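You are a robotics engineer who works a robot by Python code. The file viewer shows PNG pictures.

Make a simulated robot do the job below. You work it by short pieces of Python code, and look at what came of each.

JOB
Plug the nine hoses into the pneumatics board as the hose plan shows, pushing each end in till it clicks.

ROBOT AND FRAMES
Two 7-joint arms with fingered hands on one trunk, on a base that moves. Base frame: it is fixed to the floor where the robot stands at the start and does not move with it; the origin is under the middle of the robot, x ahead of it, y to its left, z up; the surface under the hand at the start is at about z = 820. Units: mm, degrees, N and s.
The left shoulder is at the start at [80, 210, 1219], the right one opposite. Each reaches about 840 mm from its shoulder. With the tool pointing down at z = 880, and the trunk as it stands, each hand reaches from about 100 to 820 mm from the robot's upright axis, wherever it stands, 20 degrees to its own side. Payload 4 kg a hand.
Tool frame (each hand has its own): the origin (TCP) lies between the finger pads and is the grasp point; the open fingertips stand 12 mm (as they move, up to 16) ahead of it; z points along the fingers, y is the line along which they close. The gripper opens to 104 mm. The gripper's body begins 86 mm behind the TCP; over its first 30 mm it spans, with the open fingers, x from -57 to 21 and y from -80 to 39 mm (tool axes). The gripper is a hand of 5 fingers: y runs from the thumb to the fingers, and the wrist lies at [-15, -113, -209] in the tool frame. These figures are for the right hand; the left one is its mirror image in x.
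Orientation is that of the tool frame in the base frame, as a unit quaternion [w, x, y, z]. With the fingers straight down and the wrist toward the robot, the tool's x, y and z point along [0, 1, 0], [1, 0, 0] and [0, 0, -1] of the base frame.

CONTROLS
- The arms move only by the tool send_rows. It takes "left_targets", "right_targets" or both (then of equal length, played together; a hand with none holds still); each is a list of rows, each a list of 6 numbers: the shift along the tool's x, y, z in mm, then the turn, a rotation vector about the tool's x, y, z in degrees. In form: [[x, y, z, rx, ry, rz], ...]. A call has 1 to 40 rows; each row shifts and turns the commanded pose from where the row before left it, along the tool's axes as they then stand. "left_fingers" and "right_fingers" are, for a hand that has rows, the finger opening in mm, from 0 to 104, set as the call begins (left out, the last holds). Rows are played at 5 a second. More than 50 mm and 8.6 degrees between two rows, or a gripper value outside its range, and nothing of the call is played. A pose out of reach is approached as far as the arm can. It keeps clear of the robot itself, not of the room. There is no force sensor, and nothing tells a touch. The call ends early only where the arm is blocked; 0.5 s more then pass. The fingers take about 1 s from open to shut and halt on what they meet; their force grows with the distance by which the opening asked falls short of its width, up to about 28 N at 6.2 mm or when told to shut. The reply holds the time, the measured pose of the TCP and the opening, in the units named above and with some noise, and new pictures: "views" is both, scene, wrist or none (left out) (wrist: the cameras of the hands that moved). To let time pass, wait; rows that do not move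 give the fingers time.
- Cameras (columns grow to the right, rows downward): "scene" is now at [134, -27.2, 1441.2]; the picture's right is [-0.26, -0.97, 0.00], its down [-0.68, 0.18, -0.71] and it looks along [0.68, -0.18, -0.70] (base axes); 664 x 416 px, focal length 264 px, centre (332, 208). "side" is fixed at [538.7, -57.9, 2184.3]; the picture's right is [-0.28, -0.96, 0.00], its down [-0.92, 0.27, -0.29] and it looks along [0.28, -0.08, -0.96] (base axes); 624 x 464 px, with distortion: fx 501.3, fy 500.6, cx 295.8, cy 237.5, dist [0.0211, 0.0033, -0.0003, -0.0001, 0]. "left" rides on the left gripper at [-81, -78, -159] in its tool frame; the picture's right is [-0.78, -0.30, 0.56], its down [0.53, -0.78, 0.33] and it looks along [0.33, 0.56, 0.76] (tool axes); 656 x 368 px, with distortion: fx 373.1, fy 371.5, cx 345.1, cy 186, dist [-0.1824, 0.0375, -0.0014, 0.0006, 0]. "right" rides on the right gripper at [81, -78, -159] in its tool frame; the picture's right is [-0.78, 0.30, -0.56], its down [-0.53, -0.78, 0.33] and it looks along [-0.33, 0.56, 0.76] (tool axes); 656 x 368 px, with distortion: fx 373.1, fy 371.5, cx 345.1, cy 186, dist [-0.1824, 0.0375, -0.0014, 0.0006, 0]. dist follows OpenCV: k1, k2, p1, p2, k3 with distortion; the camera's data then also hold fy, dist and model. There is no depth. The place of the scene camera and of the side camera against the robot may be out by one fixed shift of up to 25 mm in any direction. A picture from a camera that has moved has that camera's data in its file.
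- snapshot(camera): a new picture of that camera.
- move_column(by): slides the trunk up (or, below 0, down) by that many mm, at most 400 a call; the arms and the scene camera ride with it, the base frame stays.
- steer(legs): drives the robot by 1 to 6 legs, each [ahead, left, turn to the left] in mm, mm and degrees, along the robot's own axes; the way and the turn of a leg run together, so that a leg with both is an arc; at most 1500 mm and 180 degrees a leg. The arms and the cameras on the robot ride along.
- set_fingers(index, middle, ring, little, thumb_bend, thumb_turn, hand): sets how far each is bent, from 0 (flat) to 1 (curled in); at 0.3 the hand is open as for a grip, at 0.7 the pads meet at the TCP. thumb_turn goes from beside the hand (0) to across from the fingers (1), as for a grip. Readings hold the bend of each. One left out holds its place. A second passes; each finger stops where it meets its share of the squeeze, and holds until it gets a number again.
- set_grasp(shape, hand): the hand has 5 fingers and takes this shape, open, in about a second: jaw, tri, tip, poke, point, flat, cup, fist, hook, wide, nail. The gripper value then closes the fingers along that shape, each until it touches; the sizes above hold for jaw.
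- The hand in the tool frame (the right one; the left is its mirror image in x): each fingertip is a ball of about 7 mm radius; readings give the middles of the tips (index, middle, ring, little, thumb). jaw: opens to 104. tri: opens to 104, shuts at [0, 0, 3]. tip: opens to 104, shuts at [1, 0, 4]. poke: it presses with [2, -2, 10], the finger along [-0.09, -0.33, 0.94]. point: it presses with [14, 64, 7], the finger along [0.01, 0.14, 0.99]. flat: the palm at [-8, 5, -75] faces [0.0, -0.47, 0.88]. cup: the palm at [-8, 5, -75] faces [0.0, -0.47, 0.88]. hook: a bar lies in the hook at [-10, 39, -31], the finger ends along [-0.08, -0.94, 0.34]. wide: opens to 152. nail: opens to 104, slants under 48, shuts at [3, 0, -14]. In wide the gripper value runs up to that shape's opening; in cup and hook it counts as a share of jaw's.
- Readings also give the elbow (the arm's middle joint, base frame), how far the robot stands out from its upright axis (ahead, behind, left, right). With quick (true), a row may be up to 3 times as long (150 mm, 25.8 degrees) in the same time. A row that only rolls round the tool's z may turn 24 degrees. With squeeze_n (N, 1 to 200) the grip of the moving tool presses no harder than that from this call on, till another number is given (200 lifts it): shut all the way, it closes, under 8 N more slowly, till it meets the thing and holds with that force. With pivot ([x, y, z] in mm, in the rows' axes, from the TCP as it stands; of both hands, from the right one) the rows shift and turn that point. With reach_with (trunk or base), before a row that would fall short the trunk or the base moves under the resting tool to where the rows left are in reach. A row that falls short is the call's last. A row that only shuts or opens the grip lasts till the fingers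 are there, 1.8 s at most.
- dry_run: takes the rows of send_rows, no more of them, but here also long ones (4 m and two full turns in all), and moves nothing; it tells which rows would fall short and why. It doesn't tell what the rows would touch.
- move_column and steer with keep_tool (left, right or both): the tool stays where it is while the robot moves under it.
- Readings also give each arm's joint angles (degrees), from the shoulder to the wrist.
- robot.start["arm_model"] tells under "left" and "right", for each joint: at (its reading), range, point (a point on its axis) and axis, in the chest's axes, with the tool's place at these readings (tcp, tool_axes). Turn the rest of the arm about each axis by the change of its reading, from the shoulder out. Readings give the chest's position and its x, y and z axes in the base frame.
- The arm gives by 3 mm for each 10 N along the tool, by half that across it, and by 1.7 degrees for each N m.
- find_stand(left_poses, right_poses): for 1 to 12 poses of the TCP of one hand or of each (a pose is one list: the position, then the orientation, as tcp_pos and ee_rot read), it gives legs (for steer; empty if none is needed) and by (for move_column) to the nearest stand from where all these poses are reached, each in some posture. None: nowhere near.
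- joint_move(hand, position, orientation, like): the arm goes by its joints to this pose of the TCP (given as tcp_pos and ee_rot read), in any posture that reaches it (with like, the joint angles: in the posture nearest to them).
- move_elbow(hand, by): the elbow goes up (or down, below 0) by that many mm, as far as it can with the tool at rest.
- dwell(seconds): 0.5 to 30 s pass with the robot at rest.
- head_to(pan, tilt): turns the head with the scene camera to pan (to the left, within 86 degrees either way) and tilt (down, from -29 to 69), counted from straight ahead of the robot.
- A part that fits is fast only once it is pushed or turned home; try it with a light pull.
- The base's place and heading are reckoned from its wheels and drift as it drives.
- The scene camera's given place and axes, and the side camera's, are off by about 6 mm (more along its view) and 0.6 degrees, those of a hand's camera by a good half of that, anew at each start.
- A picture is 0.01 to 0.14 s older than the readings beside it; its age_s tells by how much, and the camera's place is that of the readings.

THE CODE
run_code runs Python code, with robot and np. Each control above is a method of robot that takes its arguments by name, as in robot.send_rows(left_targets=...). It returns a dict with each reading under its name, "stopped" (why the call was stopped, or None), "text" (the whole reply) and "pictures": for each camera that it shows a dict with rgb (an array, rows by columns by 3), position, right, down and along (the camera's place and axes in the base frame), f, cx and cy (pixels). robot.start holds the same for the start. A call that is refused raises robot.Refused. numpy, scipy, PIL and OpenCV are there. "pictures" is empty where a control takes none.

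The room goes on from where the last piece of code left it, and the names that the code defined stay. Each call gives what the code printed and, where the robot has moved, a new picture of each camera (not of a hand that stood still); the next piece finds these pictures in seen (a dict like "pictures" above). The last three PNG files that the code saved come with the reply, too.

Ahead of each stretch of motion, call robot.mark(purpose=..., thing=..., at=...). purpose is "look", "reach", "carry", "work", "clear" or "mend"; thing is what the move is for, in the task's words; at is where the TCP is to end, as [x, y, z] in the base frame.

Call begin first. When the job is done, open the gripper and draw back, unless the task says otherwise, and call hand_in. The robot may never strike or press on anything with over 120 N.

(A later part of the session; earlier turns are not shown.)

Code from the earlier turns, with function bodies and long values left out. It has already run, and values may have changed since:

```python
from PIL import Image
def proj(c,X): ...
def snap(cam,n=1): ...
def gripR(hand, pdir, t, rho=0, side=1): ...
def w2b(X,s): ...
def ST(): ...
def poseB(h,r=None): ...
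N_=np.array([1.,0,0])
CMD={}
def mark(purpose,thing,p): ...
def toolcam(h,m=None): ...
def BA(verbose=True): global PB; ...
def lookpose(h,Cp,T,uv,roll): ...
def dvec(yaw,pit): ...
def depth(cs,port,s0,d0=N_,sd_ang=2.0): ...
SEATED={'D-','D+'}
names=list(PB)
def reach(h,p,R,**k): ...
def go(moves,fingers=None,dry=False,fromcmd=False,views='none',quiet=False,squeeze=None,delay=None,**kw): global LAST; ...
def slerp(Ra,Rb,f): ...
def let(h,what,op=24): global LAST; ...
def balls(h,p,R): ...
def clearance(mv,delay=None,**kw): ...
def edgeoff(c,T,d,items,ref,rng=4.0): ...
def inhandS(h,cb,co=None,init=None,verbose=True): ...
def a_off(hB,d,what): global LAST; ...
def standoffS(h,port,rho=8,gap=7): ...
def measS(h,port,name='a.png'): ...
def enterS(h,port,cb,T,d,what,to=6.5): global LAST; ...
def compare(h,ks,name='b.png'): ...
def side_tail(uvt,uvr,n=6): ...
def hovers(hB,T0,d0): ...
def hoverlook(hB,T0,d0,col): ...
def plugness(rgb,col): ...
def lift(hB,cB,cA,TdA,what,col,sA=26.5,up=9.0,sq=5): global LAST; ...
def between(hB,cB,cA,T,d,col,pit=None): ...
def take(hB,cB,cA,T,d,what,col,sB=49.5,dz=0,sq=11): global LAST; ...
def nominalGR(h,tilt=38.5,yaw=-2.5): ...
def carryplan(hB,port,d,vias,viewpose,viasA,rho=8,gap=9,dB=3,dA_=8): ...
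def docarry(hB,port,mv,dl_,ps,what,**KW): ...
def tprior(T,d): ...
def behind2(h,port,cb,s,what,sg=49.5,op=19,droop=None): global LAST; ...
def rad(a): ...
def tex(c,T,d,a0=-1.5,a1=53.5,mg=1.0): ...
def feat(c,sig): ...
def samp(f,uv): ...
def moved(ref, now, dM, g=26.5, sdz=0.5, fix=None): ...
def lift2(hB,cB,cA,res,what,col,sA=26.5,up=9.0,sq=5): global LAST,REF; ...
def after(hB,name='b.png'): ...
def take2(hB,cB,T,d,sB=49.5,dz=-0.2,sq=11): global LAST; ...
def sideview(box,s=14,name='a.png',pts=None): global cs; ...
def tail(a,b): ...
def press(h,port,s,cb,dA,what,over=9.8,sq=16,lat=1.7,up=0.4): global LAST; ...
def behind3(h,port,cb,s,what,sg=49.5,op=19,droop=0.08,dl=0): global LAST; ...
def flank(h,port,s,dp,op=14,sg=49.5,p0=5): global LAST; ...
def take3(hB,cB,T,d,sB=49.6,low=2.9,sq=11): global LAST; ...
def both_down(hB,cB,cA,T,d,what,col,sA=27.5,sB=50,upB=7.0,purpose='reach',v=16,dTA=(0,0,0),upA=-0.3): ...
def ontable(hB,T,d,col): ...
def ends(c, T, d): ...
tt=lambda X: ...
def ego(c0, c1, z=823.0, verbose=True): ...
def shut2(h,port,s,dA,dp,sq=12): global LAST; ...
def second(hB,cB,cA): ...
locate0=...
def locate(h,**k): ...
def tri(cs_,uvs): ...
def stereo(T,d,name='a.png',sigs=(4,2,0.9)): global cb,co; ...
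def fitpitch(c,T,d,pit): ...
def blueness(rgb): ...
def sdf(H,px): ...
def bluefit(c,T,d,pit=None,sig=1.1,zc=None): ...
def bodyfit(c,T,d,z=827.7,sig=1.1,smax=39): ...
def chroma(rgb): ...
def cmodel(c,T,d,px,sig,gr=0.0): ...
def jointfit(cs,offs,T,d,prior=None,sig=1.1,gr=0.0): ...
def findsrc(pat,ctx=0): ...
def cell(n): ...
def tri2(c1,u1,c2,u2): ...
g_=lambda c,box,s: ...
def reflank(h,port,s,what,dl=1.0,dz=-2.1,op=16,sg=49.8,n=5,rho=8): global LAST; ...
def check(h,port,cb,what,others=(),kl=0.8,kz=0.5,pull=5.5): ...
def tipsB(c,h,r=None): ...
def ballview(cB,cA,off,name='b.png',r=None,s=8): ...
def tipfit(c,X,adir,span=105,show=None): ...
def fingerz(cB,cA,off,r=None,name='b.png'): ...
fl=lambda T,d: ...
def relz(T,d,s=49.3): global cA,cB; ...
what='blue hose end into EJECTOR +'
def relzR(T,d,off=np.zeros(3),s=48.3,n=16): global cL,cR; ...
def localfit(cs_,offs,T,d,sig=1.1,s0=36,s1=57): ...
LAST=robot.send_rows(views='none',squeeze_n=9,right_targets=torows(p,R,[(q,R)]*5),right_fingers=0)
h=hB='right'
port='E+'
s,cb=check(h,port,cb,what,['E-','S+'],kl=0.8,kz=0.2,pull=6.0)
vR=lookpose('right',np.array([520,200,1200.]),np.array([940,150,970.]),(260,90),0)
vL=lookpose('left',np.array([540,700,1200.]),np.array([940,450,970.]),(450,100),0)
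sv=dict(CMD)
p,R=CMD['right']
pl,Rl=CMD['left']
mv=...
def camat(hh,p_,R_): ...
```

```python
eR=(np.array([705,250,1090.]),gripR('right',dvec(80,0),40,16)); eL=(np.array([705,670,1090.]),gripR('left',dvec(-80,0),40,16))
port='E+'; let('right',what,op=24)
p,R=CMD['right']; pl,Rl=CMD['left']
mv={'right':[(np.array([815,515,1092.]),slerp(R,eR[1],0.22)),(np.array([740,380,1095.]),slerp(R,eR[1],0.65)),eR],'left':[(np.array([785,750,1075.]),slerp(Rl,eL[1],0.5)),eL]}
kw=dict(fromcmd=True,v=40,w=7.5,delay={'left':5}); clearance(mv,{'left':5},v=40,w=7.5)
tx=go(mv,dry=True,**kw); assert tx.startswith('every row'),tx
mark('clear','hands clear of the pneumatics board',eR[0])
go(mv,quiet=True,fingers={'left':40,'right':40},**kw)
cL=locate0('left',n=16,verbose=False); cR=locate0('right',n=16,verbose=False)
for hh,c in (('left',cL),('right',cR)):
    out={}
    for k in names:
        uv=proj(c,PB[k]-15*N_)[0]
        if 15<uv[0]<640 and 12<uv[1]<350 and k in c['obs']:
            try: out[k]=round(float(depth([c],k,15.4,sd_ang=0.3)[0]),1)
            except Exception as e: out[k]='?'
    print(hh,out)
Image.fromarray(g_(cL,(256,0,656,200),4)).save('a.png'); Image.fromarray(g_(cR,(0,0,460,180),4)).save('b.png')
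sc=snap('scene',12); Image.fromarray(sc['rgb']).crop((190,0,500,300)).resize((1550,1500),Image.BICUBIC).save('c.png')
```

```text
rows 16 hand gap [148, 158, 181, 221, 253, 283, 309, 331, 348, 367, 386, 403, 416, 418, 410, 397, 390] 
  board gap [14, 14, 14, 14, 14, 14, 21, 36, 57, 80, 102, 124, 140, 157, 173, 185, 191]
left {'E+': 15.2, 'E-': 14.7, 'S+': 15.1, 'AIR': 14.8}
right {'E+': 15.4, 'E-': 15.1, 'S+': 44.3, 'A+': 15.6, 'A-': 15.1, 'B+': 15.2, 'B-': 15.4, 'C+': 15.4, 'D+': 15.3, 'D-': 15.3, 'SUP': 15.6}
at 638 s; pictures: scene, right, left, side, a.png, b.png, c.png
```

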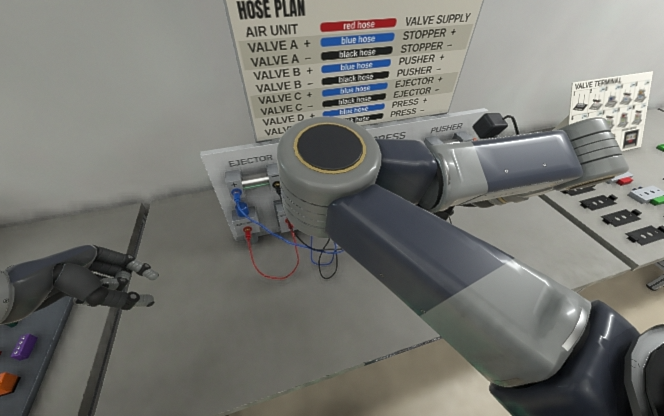

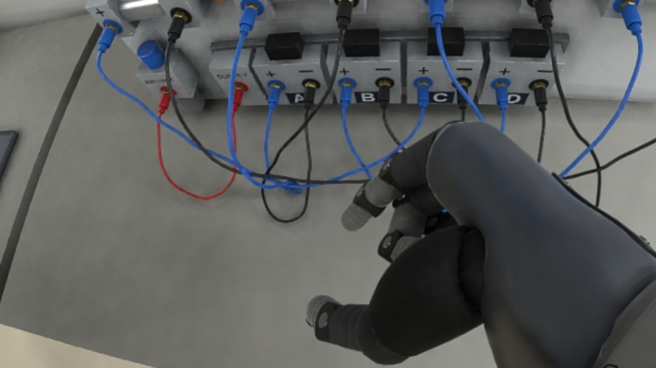

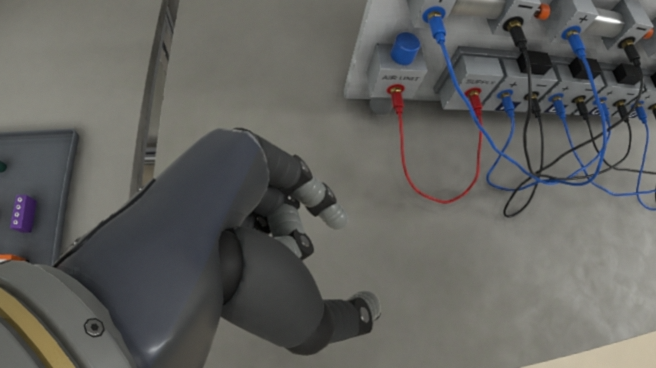

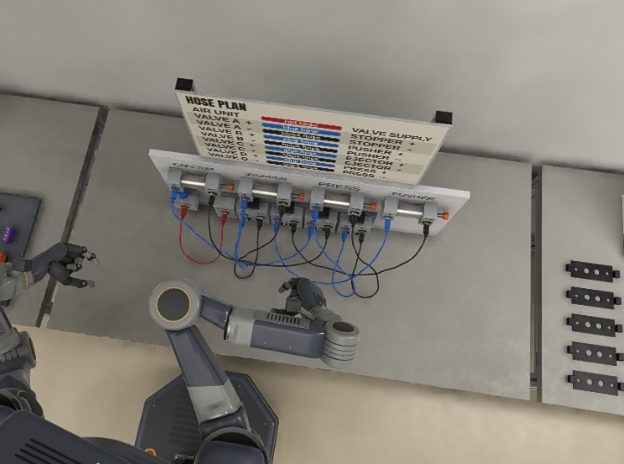

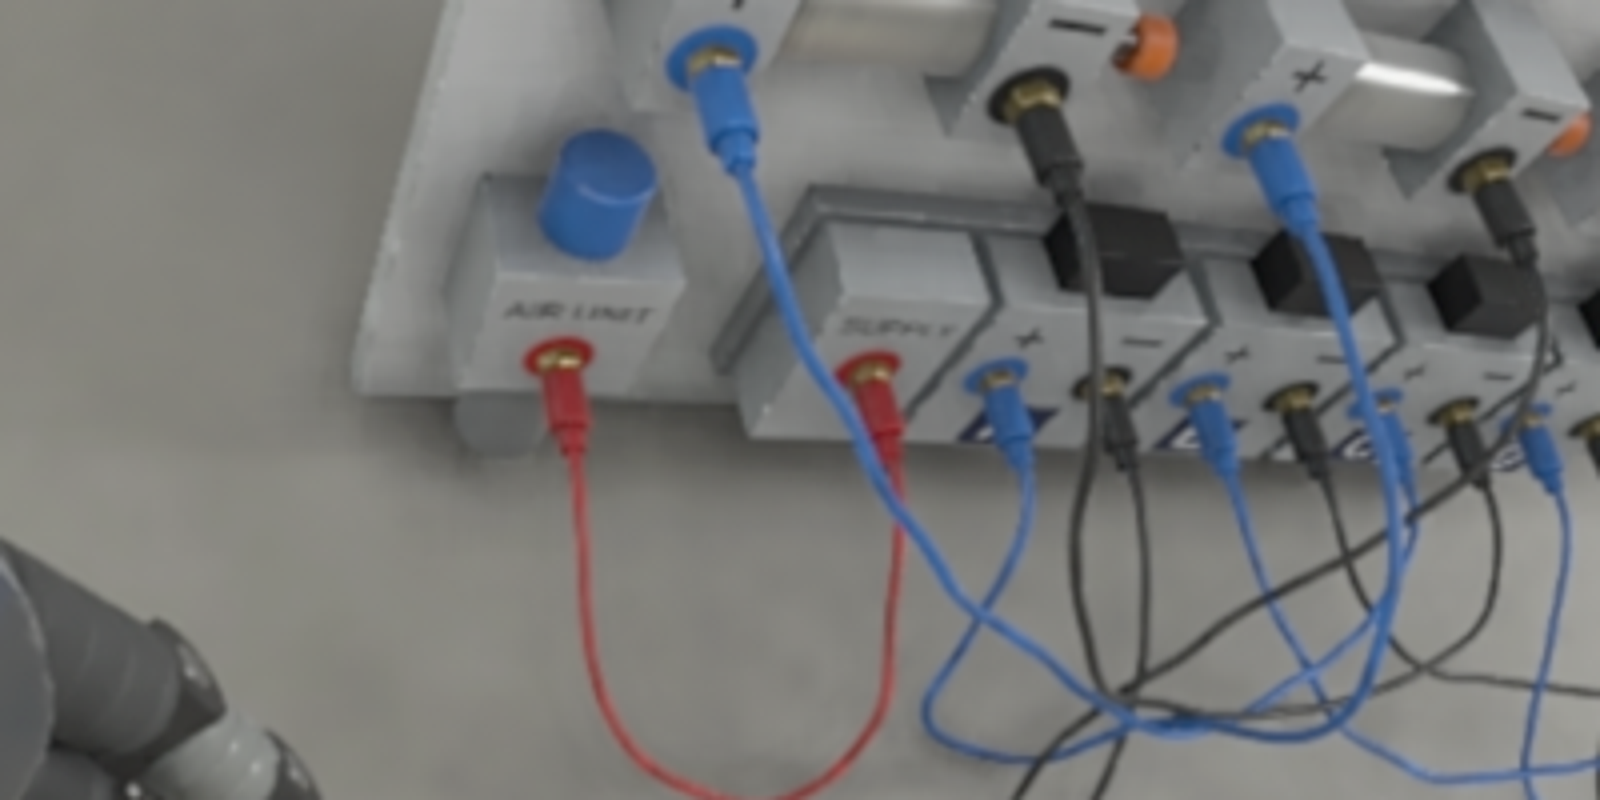

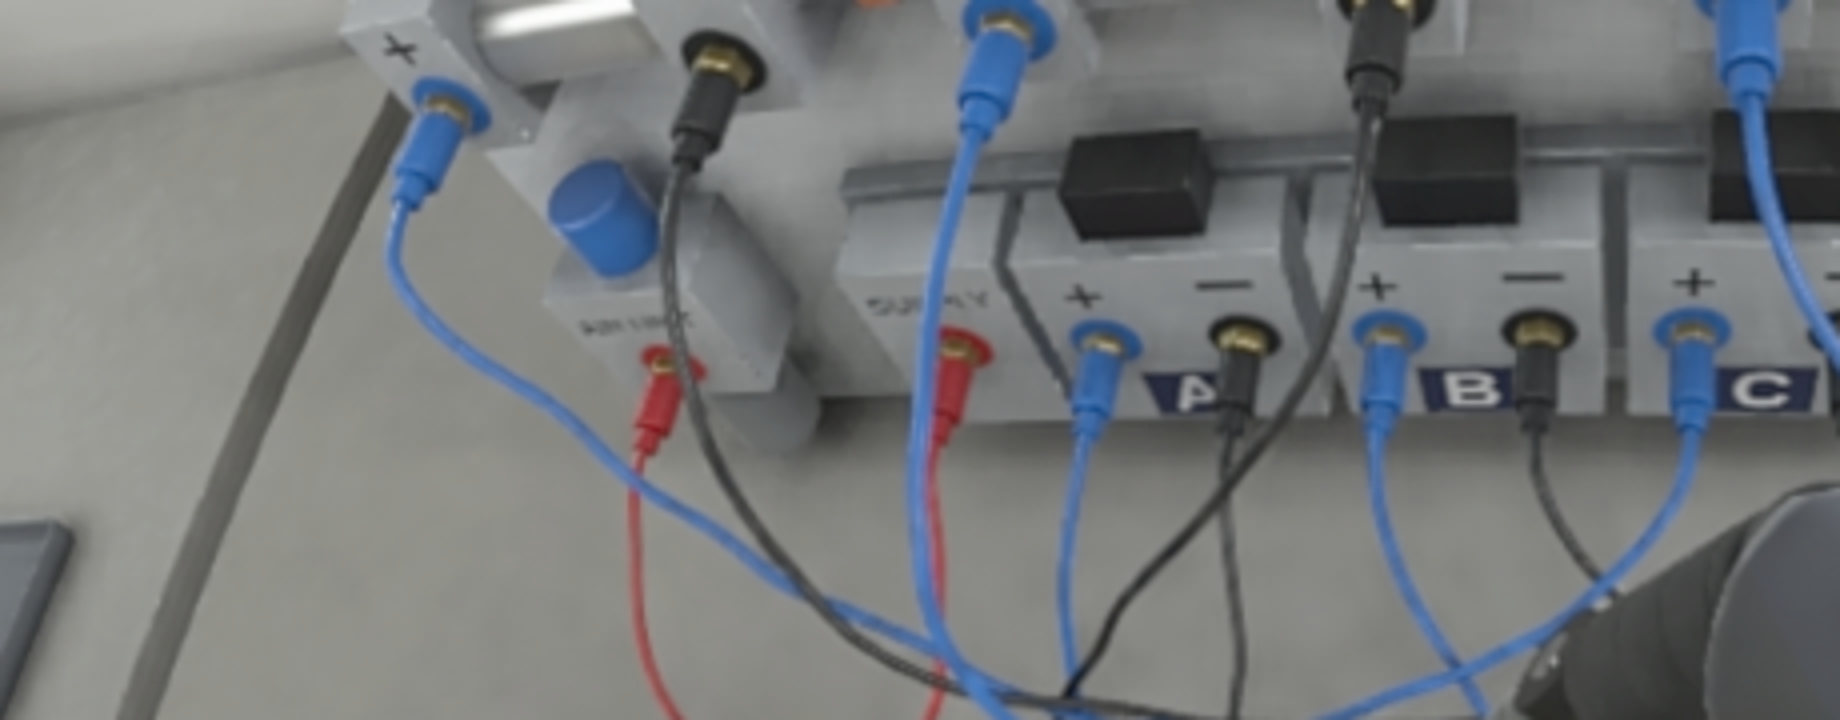

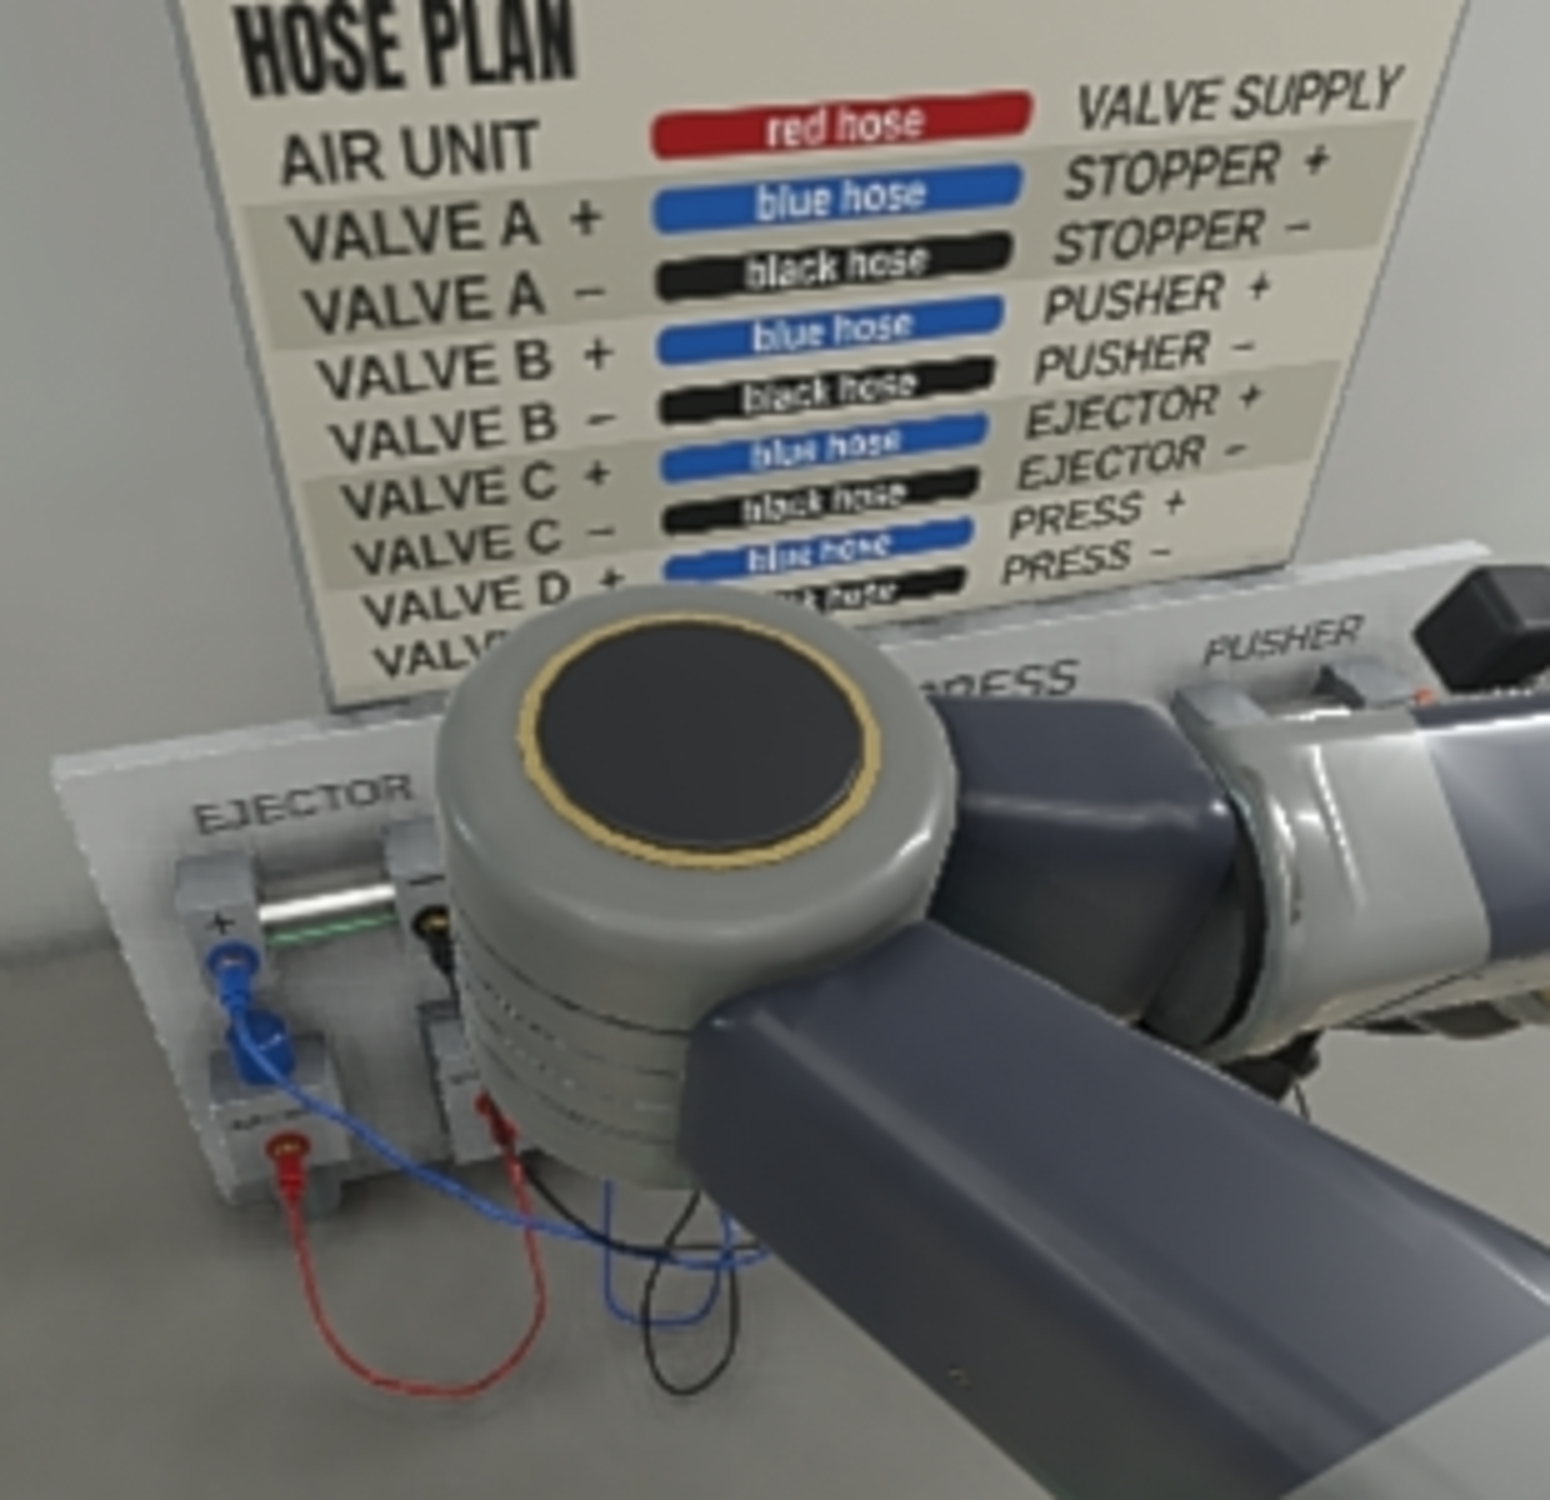

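```python
sd=snap('side',12)
Image.fromarray(sd['rgb']).crop((150,160,470,310)).resize((1920,900),Image.BICUBIC).save('a.png')
st0=robot.start['pictures']['side']['rgb']
Image.fromarray(np.hstack([st0,sd['rgb']])).resize((1872,696),Image.BICUBIC).save('b.png')
print(sorted(SEATED),len(SEATED),LAST['left_gripper_width'],LAST['right_gripper_width'],poseB('left')[0],poseB('right')[0],w2b(np.array(LAST['right_elbow']),ST()))
```

```text
['A+', 'A-', 'AIR', 'B+', 'B-', 'C+', 'C-', 'D+', 'D-', 'E+', 'E-', 'P+', 'P-', 'S+', 'S-', 'SUP', 'U+', 'U-'] 18 39.1 37.4 [ 703.27  672.34 1091.  ] [ 701.02  250.86 1089.  ] [ 634.66  415.29 1281.2 ]
at 638 s; pictures: a.png, b.png
```

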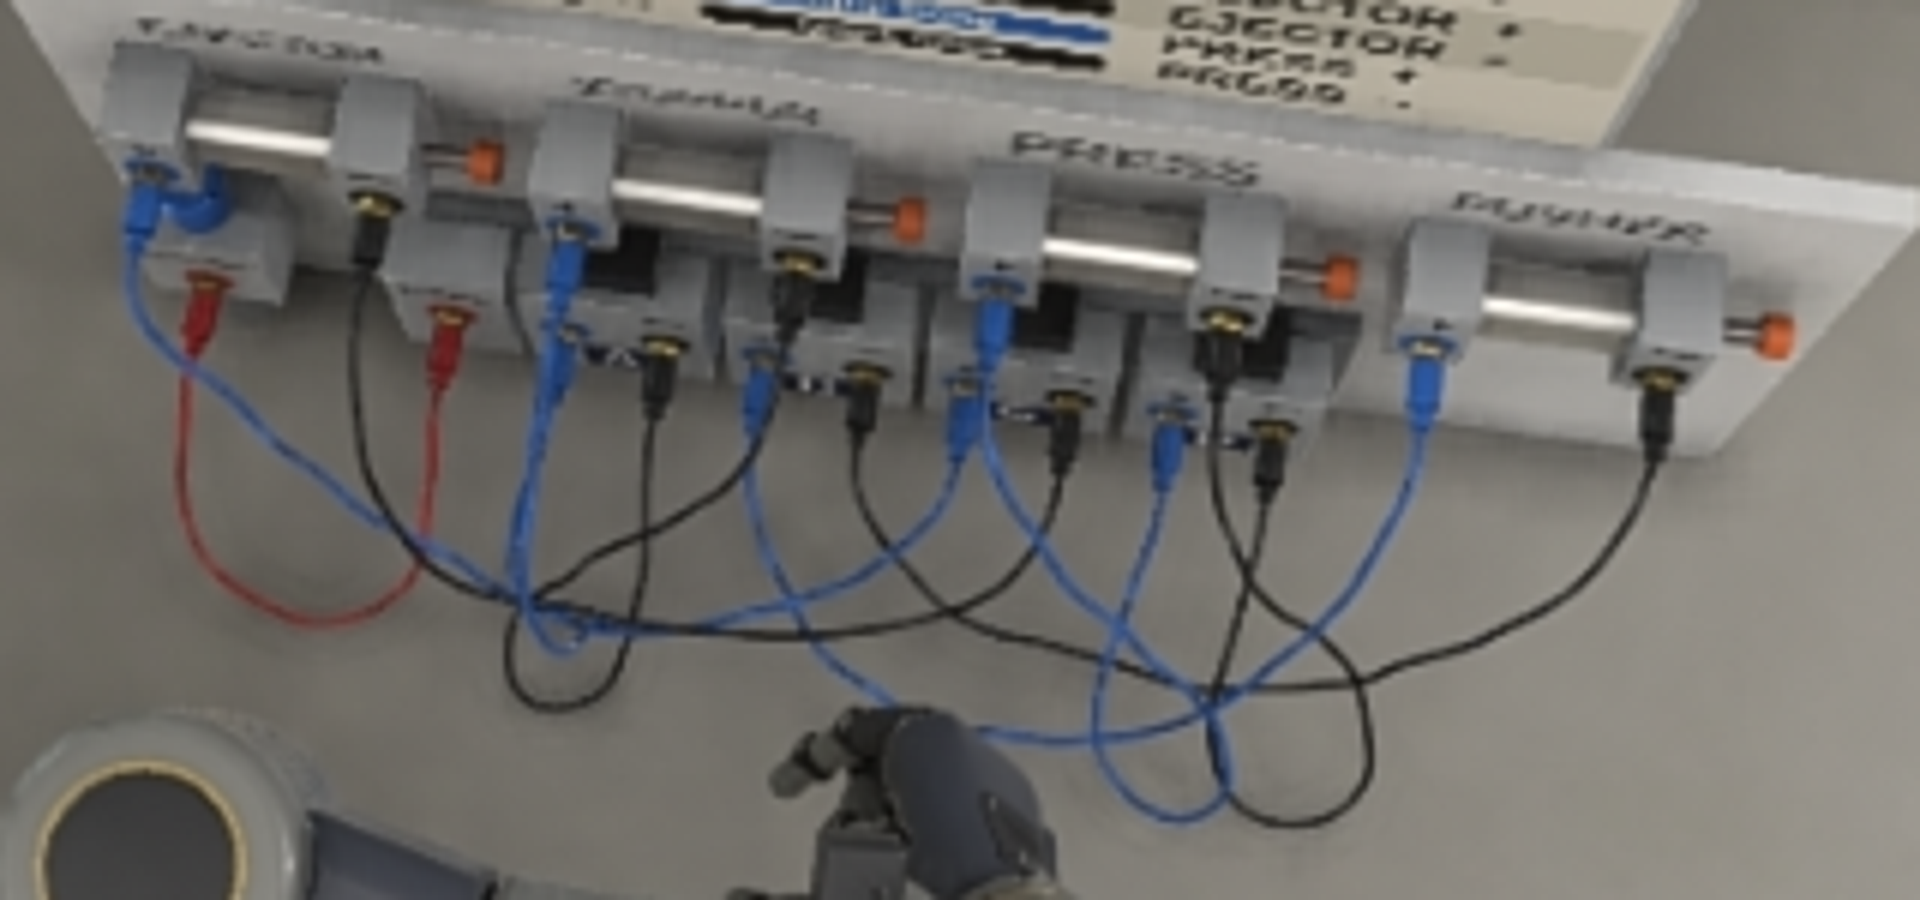

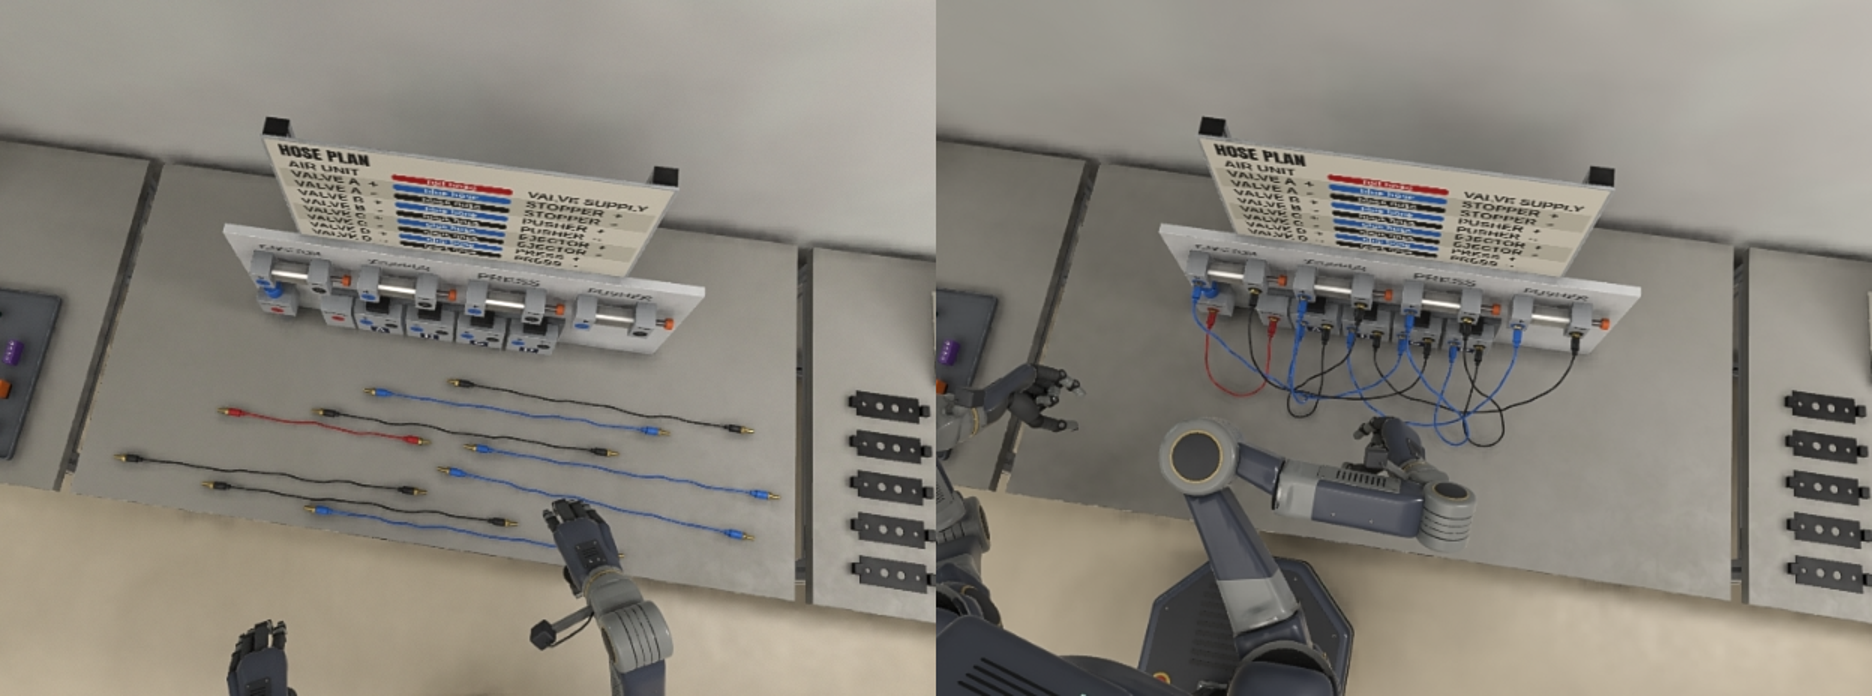

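Request:
hand_in()

```text
Handed in.
```

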